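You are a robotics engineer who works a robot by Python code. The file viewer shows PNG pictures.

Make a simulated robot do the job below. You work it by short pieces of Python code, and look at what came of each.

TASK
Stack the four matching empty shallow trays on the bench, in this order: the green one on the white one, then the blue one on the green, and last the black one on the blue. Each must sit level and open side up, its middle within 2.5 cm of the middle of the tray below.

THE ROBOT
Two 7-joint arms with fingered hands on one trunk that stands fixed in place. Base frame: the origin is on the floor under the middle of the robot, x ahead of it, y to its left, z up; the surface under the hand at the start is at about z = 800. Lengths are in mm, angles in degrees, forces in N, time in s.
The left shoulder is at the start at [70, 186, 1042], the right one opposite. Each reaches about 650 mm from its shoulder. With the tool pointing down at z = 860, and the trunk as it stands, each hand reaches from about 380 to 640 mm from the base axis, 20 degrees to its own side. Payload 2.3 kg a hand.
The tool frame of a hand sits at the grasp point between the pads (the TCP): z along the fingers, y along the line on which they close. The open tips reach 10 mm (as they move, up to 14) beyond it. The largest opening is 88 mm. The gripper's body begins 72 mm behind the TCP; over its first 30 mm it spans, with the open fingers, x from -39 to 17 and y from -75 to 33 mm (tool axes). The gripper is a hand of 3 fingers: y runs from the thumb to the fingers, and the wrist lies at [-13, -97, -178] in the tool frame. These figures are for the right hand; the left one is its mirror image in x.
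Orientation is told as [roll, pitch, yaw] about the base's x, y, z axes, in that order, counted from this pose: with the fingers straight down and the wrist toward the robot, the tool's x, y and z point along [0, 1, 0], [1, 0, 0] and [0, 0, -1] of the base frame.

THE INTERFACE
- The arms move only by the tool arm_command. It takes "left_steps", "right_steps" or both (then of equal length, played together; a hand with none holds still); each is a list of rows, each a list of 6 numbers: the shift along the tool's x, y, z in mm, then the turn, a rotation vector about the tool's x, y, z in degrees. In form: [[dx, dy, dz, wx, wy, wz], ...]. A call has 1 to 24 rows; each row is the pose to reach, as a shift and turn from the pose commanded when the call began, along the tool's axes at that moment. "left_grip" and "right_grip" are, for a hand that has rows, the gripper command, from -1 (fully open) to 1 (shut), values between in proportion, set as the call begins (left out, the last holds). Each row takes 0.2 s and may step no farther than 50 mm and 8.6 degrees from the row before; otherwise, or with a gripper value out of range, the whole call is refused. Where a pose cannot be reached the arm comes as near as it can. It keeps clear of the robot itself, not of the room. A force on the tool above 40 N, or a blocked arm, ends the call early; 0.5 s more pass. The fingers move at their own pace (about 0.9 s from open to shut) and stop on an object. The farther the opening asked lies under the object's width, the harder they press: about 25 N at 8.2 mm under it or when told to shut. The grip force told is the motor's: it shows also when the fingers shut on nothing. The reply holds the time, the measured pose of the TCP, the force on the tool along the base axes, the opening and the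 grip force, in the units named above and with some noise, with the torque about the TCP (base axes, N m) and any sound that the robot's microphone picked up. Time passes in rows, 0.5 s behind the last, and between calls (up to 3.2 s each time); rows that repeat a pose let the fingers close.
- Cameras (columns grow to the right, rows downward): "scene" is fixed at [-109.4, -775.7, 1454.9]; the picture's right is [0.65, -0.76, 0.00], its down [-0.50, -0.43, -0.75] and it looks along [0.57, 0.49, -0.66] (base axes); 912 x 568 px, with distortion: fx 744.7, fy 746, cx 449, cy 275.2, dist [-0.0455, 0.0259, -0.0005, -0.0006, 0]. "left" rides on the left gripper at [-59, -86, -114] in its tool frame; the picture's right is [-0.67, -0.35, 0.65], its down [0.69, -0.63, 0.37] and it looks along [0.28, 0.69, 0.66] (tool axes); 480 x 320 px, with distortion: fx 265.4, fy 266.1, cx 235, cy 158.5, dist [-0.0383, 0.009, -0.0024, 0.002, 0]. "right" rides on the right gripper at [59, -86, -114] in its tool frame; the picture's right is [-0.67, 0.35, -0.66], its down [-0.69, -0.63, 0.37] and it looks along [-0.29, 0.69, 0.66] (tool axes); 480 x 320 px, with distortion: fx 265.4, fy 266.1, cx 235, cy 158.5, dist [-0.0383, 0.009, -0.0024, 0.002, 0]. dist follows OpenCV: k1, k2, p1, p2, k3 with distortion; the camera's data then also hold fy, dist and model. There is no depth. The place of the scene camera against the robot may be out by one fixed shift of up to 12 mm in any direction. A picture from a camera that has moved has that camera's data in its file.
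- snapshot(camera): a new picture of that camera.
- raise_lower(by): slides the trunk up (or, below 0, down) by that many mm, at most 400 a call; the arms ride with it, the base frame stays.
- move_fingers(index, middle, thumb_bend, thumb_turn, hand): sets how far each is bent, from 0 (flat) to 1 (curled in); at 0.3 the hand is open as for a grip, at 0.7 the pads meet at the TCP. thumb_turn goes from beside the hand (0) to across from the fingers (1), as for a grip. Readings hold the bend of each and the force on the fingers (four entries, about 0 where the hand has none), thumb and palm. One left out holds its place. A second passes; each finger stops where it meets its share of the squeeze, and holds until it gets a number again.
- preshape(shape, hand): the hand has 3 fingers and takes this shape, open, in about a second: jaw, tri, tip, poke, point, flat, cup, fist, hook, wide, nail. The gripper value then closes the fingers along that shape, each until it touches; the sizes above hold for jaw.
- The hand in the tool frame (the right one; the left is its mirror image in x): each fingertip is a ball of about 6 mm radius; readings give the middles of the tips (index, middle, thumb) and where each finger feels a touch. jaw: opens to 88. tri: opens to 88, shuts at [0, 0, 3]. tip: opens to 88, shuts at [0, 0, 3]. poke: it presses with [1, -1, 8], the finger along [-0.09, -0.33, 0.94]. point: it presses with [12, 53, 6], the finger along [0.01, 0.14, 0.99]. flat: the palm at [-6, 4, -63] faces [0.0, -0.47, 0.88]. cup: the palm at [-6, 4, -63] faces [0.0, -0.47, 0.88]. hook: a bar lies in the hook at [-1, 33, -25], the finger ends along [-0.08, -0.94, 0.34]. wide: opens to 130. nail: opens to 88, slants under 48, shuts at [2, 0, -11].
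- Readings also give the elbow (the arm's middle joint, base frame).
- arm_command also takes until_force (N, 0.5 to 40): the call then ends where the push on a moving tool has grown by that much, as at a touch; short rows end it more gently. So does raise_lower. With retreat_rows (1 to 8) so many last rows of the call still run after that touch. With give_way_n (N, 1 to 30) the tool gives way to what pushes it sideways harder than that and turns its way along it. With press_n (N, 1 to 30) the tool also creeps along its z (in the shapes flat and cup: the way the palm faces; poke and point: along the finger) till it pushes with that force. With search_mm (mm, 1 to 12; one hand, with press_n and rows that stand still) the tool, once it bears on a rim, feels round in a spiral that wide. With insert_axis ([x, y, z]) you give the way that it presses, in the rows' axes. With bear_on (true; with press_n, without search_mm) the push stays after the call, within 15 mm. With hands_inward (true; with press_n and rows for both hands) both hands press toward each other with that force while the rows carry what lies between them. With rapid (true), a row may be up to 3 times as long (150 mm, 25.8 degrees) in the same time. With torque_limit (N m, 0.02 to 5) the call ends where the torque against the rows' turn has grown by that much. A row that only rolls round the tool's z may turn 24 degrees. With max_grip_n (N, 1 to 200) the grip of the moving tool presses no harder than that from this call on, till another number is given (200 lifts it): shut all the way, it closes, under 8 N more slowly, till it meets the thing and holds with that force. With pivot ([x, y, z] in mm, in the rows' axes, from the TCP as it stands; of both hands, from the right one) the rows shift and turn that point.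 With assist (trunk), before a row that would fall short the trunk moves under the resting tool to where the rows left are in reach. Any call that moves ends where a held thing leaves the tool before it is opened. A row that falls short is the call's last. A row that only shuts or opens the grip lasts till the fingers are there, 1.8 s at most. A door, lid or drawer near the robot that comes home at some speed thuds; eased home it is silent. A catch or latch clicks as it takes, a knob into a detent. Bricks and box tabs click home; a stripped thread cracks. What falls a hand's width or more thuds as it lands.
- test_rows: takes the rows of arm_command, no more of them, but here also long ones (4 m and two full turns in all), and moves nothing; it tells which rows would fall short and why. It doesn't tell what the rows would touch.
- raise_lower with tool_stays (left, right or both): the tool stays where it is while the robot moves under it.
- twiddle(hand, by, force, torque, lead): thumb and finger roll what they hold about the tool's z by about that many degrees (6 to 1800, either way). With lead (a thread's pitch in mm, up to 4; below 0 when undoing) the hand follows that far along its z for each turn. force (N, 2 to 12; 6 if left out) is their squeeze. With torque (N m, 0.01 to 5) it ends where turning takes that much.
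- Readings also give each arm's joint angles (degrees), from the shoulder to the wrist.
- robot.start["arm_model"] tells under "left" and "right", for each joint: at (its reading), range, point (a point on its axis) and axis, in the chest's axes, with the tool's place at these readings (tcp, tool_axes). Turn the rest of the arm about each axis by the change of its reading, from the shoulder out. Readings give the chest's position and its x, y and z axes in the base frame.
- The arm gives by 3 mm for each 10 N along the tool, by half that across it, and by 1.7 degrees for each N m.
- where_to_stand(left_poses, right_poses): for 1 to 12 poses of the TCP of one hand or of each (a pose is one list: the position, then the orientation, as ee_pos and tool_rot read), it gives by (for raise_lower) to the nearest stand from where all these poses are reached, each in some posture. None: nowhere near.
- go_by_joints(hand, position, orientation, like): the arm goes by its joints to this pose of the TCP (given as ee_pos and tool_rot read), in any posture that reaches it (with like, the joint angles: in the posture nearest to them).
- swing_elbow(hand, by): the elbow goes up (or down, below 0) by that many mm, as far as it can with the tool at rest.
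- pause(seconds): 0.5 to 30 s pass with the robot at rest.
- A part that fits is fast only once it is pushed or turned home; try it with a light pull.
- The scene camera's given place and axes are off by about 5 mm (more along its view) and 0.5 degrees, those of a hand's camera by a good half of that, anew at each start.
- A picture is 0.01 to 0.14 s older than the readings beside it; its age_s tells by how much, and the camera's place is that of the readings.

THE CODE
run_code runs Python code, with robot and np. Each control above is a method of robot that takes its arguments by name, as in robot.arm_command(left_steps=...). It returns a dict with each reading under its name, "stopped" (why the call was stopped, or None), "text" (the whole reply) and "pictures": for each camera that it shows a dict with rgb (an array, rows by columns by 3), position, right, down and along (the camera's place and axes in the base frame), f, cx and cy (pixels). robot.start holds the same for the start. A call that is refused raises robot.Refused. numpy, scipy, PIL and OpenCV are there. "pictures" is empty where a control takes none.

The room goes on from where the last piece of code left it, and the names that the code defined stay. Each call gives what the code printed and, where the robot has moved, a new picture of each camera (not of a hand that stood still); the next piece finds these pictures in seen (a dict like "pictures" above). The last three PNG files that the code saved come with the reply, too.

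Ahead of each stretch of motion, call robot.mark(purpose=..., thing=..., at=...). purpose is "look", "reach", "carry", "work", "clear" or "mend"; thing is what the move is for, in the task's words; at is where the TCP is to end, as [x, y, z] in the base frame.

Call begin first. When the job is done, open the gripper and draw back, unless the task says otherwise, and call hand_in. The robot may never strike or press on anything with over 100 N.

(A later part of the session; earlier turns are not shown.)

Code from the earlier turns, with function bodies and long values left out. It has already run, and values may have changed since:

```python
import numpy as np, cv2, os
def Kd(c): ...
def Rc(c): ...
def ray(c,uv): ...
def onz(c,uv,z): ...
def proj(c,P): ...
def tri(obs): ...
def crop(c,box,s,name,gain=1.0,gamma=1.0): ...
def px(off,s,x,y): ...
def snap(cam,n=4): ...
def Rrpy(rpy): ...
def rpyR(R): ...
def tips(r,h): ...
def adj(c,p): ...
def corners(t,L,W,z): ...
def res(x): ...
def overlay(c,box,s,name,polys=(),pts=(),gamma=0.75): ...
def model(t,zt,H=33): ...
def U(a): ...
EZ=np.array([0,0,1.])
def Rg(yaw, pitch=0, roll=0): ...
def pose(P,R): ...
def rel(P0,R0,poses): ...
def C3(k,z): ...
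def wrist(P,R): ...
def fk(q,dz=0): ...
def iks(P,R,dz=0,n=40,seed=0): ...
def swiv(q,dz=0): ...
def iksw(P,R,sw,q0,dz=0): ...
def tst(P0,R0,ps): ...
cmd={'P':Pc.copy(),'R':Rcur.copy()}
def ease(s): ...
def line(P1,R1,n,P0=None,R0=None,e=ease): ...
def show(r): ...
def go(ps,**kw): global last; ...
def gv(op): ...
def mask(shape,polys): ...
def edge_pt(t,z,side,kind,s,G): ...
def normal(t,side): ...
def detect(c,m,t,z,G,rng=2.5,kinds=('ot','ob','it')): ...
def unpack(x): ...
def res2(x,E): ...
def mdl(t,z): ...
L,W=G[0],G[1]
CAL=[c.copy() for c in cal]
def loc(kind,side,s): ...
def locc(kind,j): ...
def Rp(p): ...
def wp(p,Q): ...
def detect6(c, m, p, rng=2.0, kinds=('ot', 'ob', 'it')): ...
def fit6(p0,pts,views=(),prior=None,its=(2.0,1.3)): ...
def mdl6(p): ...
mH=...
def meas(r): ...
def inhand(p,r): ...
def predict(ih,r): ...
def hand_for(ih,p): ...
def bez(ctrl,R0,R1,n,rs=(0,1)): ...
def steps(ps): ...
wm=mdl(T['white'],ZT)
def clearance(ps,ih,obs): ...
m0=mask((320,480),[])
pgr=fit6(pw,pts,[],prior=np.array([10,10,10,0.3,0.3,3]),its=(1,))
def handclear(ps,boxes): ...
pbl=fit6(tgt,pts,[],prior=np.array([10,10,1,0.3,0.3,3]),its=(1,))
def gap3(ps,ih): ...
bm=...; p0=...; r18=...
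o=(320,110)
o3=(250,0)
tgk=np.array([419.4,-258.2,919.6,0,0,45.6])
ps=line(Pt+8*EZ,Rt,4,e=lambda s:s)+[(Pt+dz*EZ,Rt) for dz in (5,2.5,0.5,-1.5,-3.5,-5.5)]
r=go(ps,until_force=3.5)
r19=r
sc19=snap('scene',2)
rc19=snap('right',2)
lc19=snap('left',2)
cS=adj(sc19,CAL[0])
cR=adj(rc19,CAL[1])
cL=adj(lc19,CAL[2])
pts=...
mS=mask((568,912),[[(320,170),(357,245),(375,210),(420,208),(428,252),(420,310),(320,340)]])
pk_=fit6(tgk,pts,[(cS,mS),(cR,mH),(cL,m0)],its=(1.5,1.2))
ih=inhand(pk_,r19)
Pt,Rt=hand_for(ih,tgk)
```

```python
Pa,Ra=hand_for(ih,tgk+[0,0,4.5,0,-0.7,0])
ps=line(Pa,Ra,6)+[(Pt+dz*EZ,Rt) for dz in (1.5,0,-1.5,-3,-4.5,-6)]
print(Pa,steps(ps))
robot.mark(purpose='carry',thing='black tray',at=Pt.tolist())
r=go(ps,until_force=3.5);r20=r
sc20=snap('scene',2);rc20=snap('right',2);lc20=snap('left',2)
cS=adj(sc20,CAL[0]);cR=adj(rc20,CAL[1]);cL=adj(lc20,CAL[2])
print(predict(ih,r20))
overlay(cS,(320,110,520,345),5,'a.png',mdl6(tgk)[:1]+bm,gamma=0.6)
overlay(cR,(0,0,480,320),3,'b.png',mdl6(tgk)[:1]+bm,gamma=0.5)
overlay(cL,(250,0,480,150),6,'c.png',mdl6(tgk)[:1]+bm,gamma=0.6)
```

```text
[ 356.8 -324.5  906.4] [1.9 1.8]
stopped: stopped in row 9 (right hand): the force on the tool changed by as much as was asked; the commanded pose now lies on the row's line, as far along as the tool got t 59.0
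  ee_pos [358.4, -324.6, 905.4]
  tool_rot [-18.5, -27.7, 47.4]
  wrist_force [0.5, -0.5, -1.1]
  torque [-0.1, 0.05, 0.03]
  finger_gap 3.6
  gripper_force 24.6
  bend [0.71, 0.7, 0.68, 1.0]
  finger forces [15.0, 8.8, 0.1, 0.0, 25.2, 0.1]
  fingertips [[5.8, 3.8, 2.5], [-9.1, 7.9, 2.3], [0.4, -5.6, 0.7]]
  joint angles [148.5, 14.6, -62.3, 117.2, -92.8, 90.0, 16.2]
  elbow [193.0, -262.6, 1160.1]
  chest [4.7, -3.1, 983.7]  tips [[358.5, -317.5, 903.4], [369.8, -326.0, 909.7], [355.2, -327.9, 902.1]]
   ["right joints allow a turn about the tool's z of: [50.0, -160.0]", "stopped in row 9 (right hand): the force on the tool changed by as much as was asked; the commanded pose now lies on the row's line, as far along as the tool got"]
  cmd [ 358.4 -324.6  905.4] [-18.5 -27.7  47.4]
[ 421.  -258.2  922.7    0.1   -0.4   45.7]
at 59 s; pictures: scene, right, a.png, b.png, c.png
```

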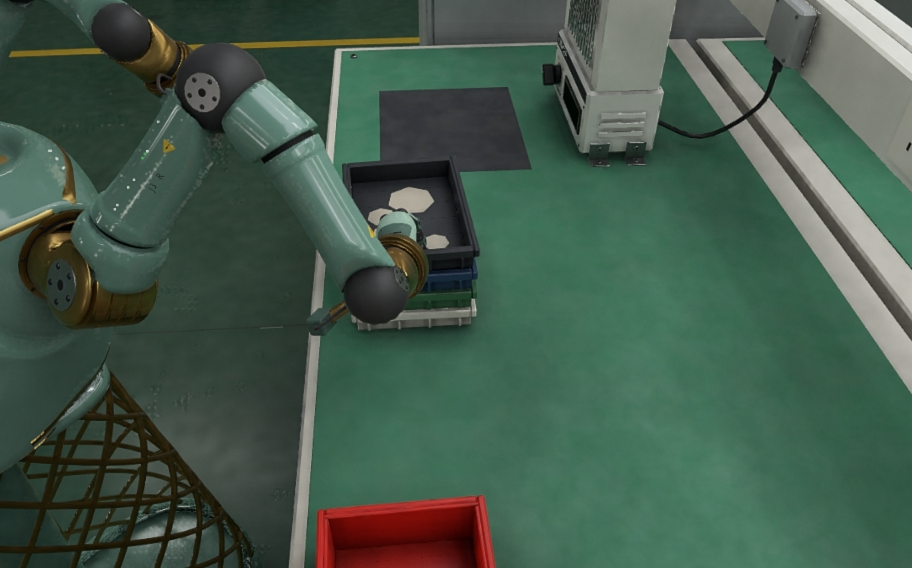

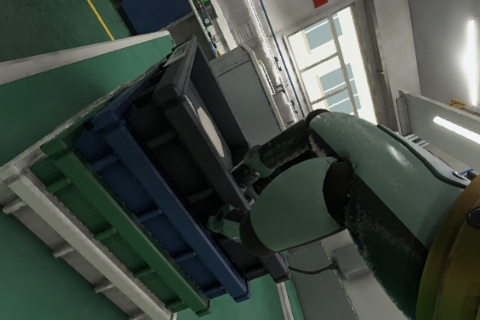

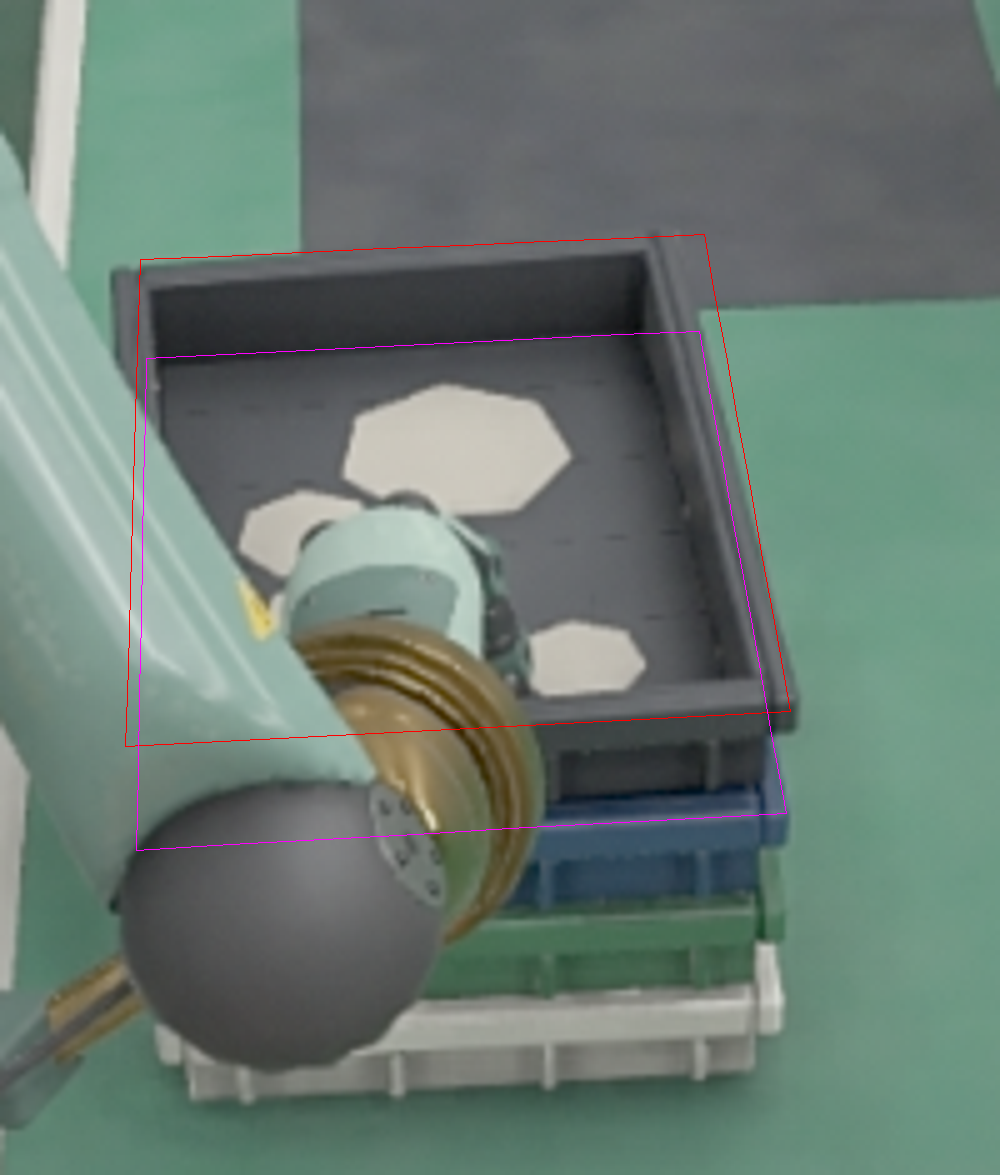

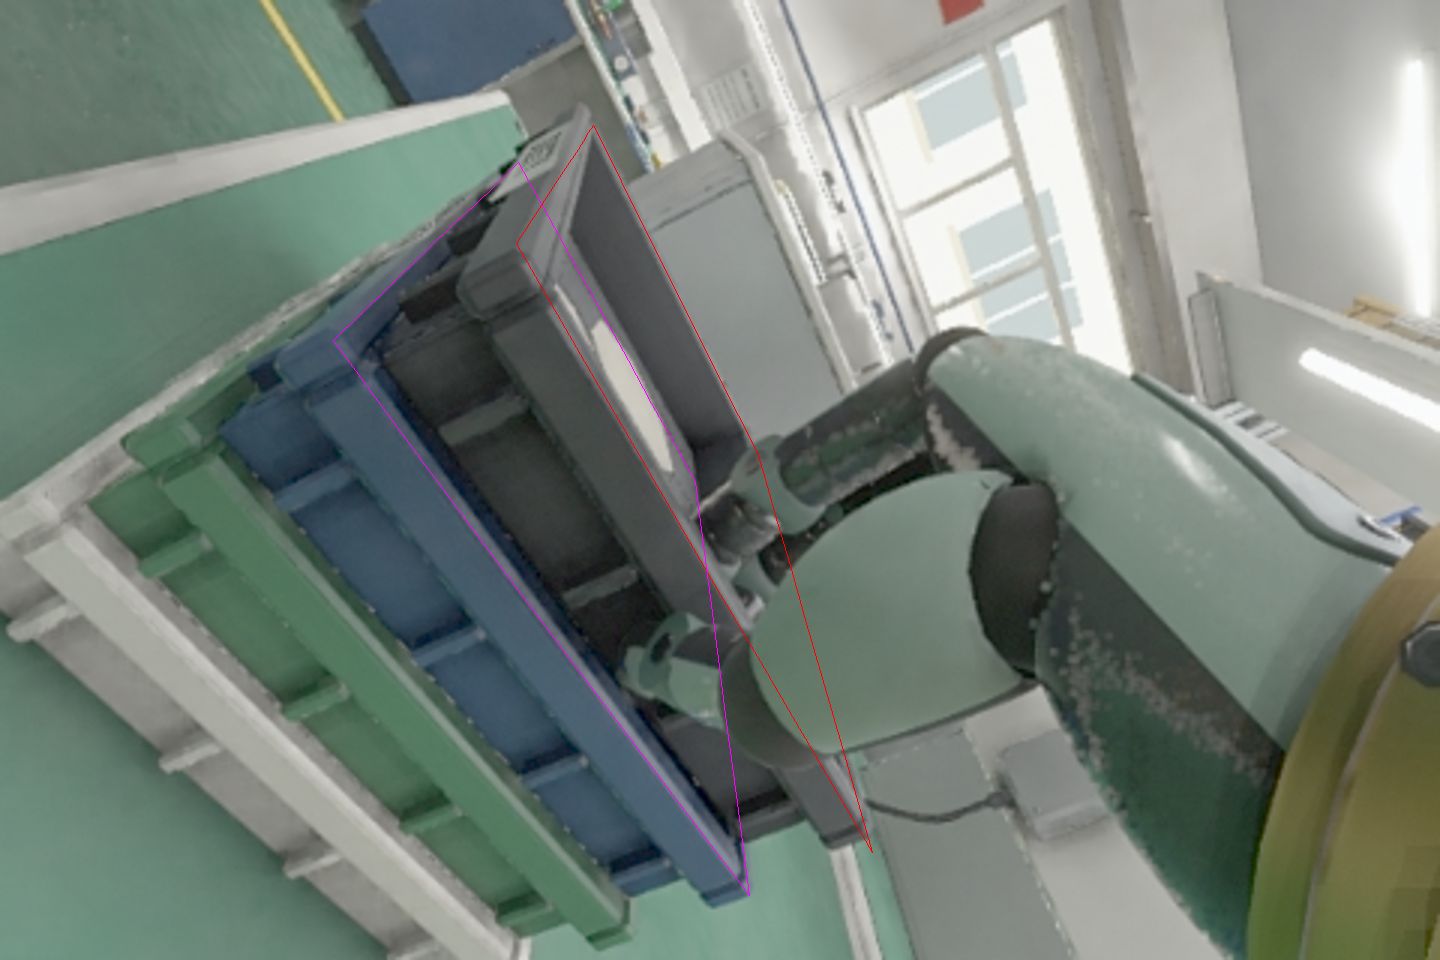

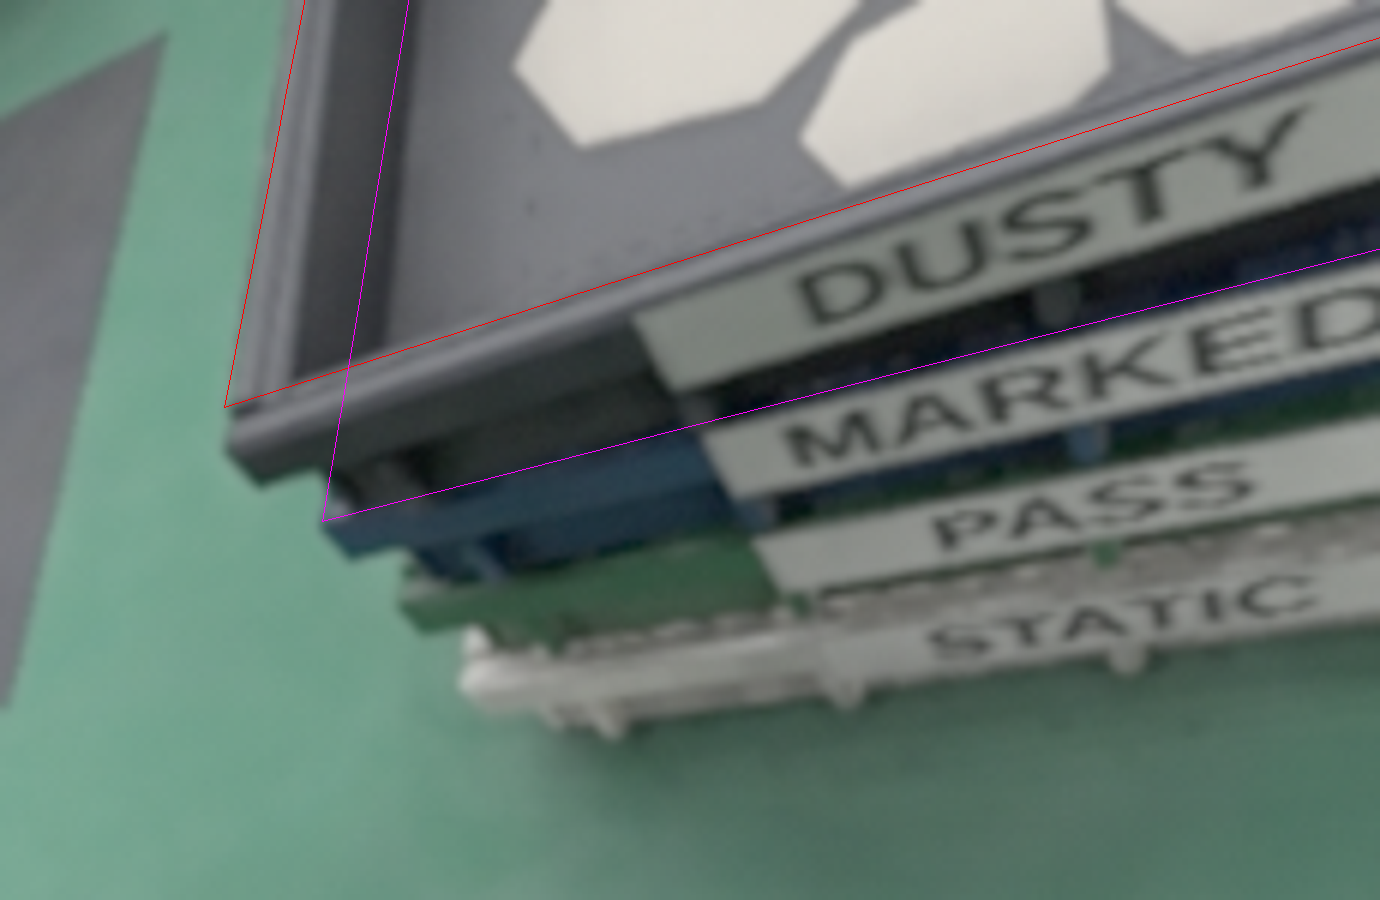

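```python
pts=[(cS,locc('ot',0),px(o,5,112,270)),(cS,locc('ot',1),px(o,5,676,234)),(cS,locc('ot',2),px(o,5,798,700)),(cS,locc('it',0),px(o,5,150,290)),(cS,locc('fl',0),px(o,5,160,362)),(cS,locc('it',1),px(o,5,643,252)),
(cR,locc('ot',0),px((0,0),3,584,102)),(cR,locc('ot',3),px((0,0),3,522,252)),(cR,locc('ot',2),px((0,0),3,870,828)),(cR,locc('ob',3),px((0,0),3,453,292)),(cR,locc('ob',2),px((0,0),3,830,850)),
(cL,locc('ot',0),px(o3,6,222,448)),(cL,locc('ob',0),px(o3,6,258,492)),(cL,locc('it',0),px(o3,6,295,385))]
mS=mask((568,912),[[(320,135),(375,225),(385,208),(420,208),(432,252),(428,310),(320,340)]])
pk_=fit6(tgk,pts,[(cS,mS),(cR,mH),(cL,m0)],its=(1.3,1.1))
print('bottom',wp(pk_,corners([0,0,0],L-11,W-11,-29.5)))
print('bottom in blue frame',(wp(pk_,corners([0,0,0],L-11,W-11,-29.5))-pbl[:3])@Rp(pbl))
ih=inhand(pk_,r20)
Pt,Rt=hand_for(ih,tgk);print(Pt,rpyR(Rt),cmd['P'],rpyR(cmd['R']))
```

```text
pts fit [ 418.6 -254.5  919.1   -0.1    0.3   48.2]
edge fit [ 419.5 -254.7  918.7   -0.     0.3   48.2] [77, 46, 16] rms 0.61
bottom [[ 430.6 -139.7  888.8]
 [ 532.6 -230.7  888.8]
 [ 408.3 -369.9  889.7]
 [ 306.3 -278.9  889.7]]
bottom in blue frame [[ 93.1  74.   -0.6]
 [ 98.8 -62.6  -0.6]
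 [-87.6 -70.4   0.3]
 [-93.4  66.2   0.2]]
[ 355.2 -325.2  905.8] [-18.5 -28.   44.8] [ 358.4 -324.6  905.4] [-18.5 -27.7  47.4]
at 59 s; pictures: none, as the robot has not moved
```

```python
P0_=cmd['P']-0.5*EZ
Pe=P0_-105*U(45)-25*U(135)+65*EZ
Re=Rg(30,-15,-8)
ps=[(P0_,cmd['R'])]*3+bez([P0_,P0_+55*EZ,Pe+40*U(45),Pe],cmd['R'],Re,8,rs=(0.25,1))
tt=tst(cmd['P'],cmd['R'],ps);print(tt,steps(ps),Pe)
if tt.startswith('every'):
    robot.mark(purpose='clear',thing='black tray',at=Pe.tolist())
    r=go(ps,right_grip=-1);r21=r
    sc21=snap('scene',3);rc21=snap('right',3);lc21=snap('left',3)
    cS=adj(sc21,CAL[0]);cR=adj(rc21,CAL[1]);cL=adj(lc21,CAL[2])
    ms=[(mdl6(pk_)[0][0],'red')]+bm+[(mdl6(pgr)[0][0],'yellow'),(wm[0][0],'cyan')]
    overlay(cS,(320,110,520,345),5,'a.png',ms,gamma=0.6)
    overlay(cR,(0,0,480,320),3,'b.png',ms,gamma=0.5)
    overlay(cL,(250,0,480,150),6,'c.png',ms,gamma=0.6)
```

```text
every row is in reach [24.6  4.6] [ 301.8 -416.5  969.9]
stopped: None t 63.7
  ee_pos [300.8, -418.3, 968.2]
  tool_rot [-8.5, -14.8, 32.5]
  wrist_force [0.2, -0.3, -0.2]
  torque [0.02, -0.01, -0.03]
  finger_gap 87.8
  gripper_force 0.0
  bend [0.3, 0.3, 0.29, 0.97]
  finger forces [0.1, 0.1, 0.0, 0.1, 0.0, 0.0]
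  fingertips [[5.0, 50.3, 1.7], [-10.7, 49.5, 3.2], [-0.2, -51.0, 0.8]]
  joint angles [152.7, 16.4, -82.6, 92.7, -107.3, 96.5, 47.3]
  elbow [170.5, -274.9, 1173.9]
  chest [4.1, -3.4, 983.7]  tips [[339.8, -387.9, 978.7], [347.4, -401.7, 979.3], [259.5, -445.0, 954.4]]
   ["right joints allow a turn about the tool's z of: [80.0, -80.0]"]
  cmd [ 301.8 -416.5  969.9] [ -8.3 -14.9  32.1]
at 64 s; pictures: scene, right, a.png, b.png, c.png
```

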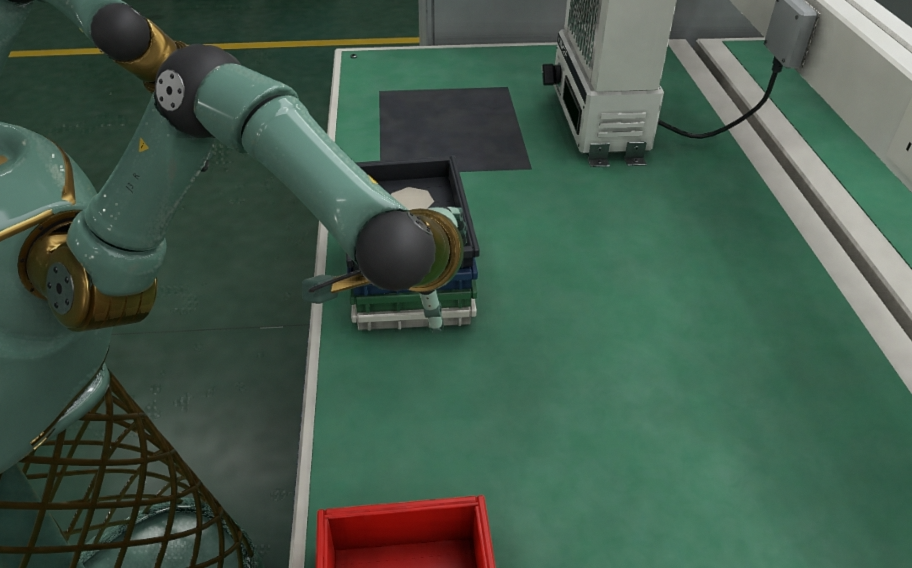

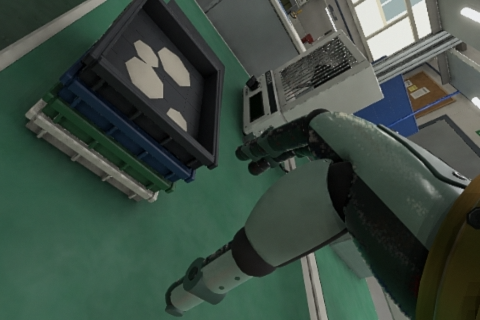

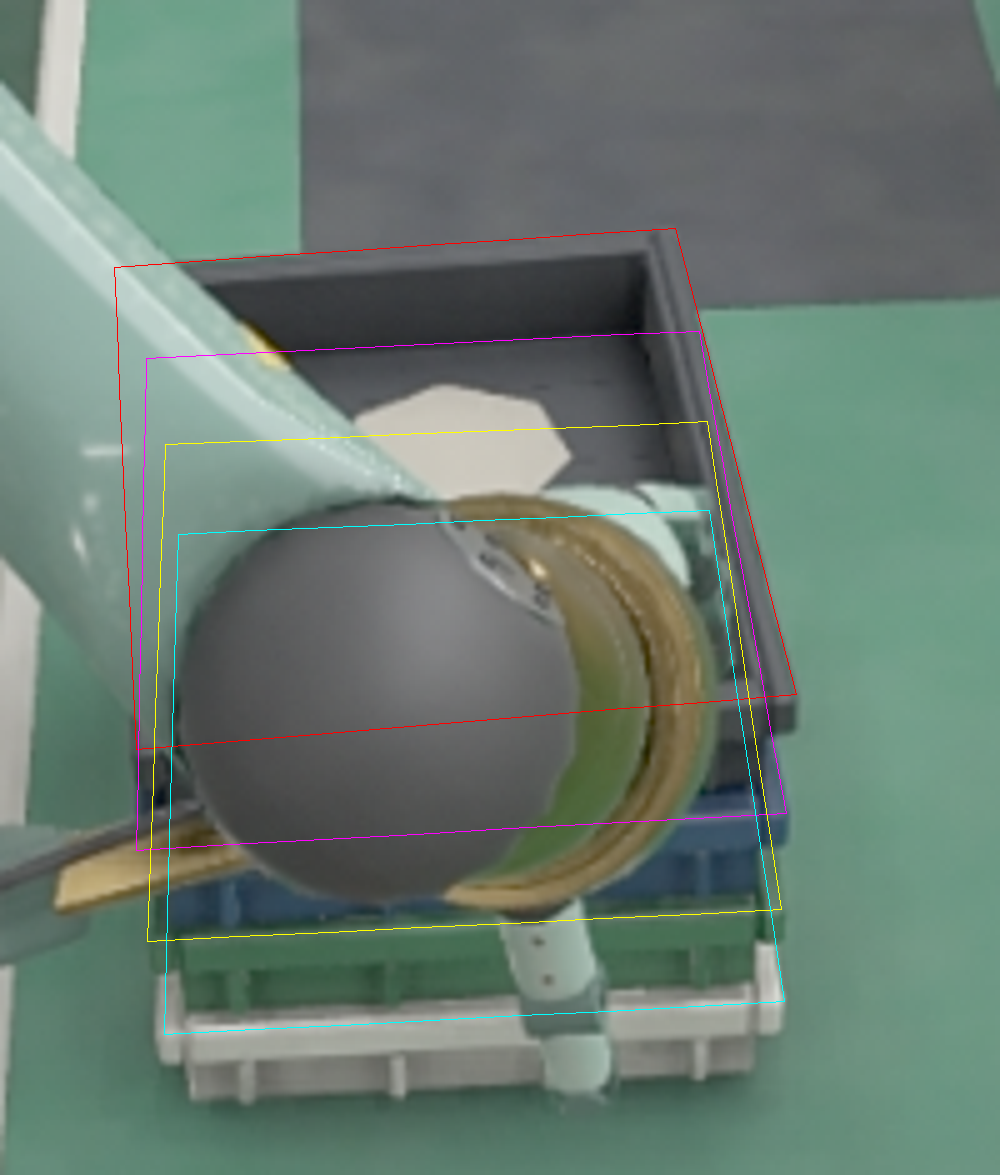

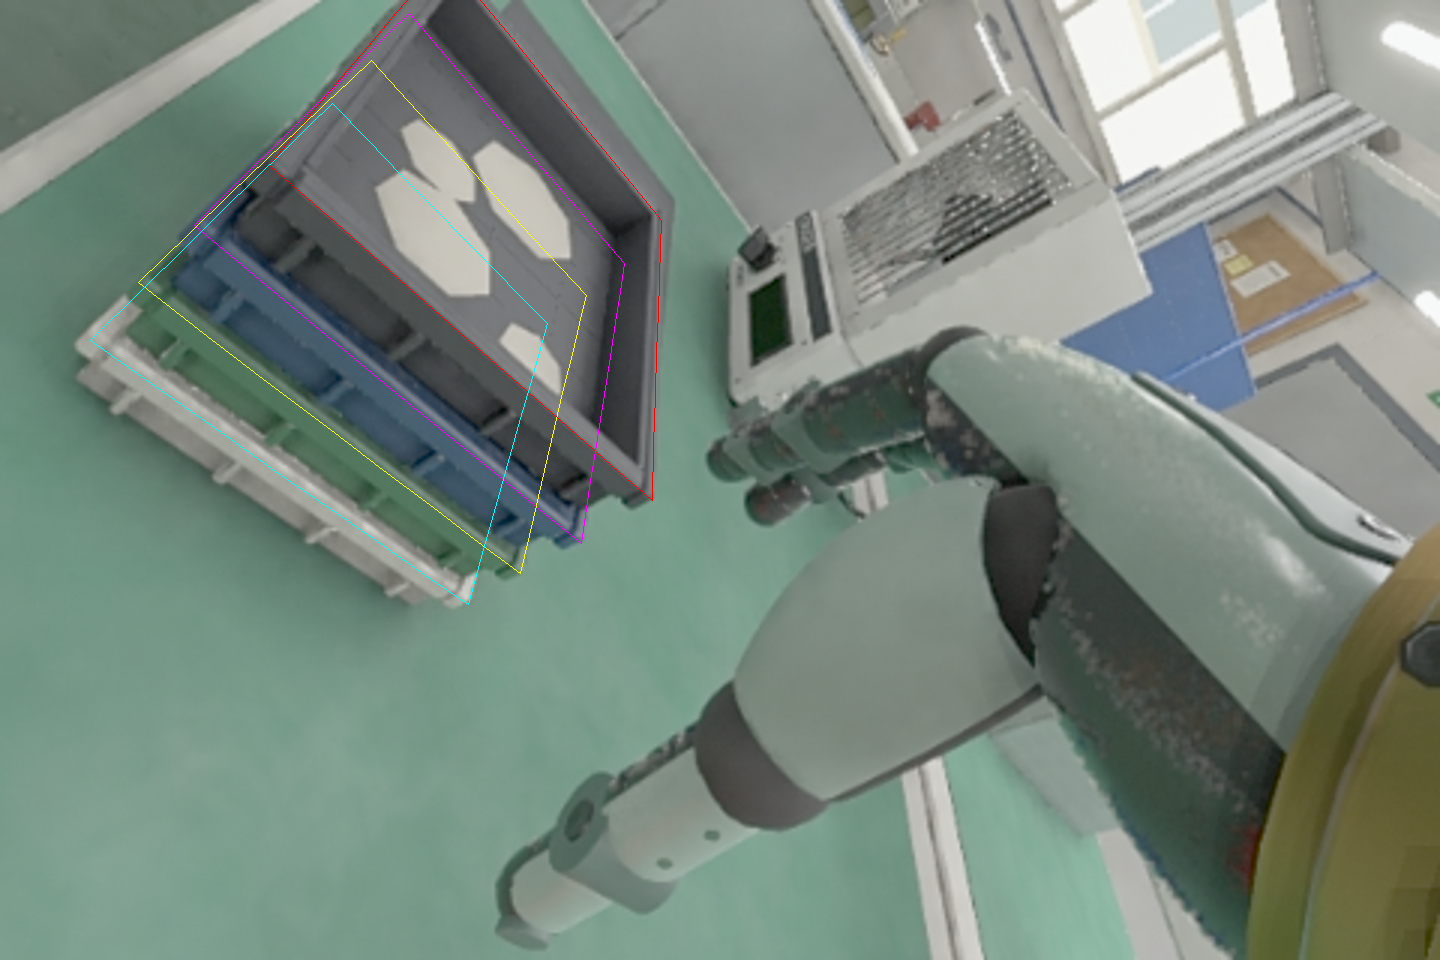

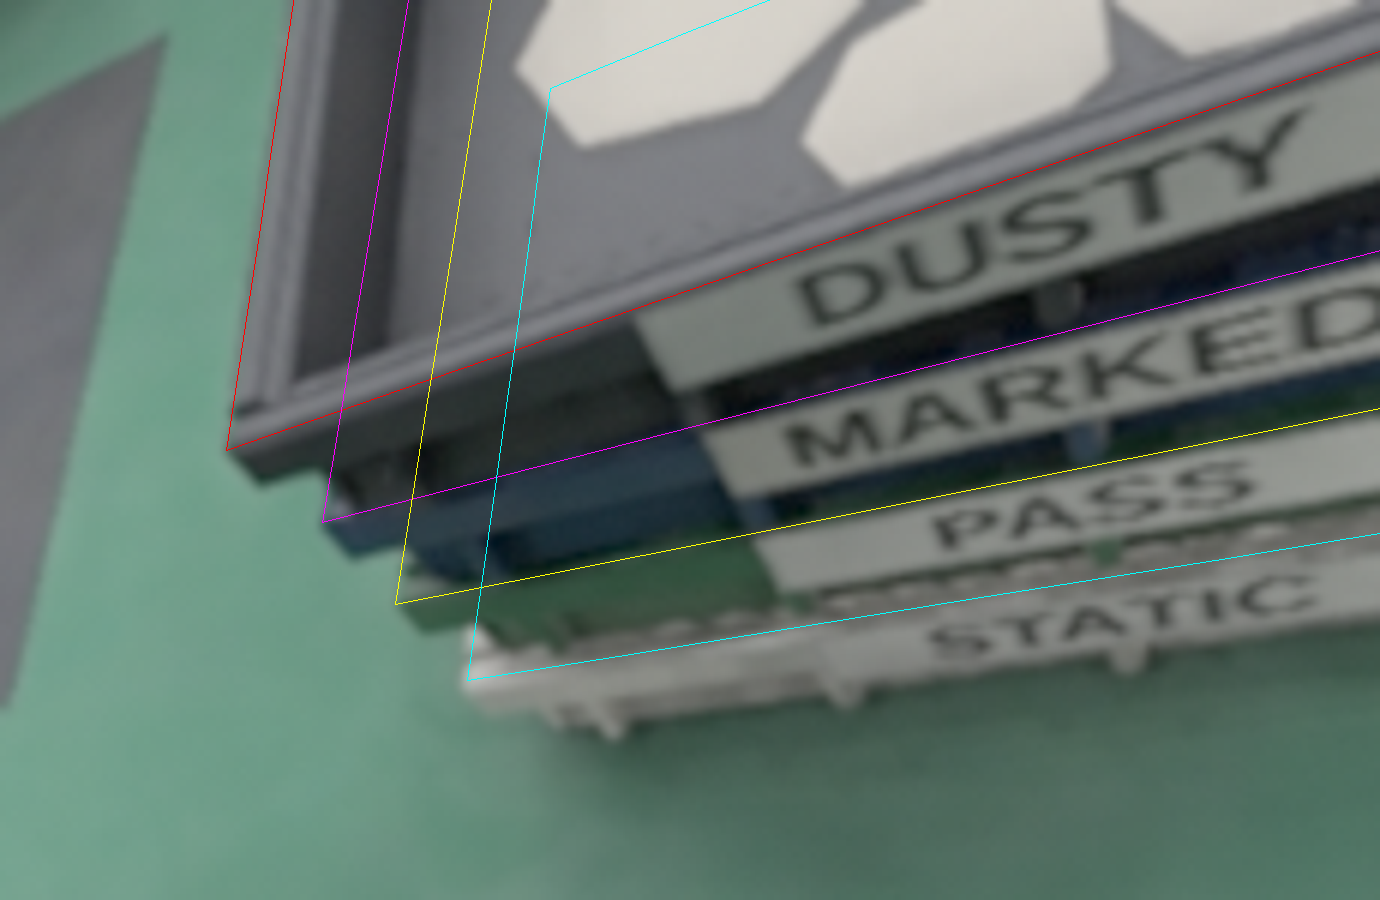

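Request:
hand_in()

```text
Handed in.
```

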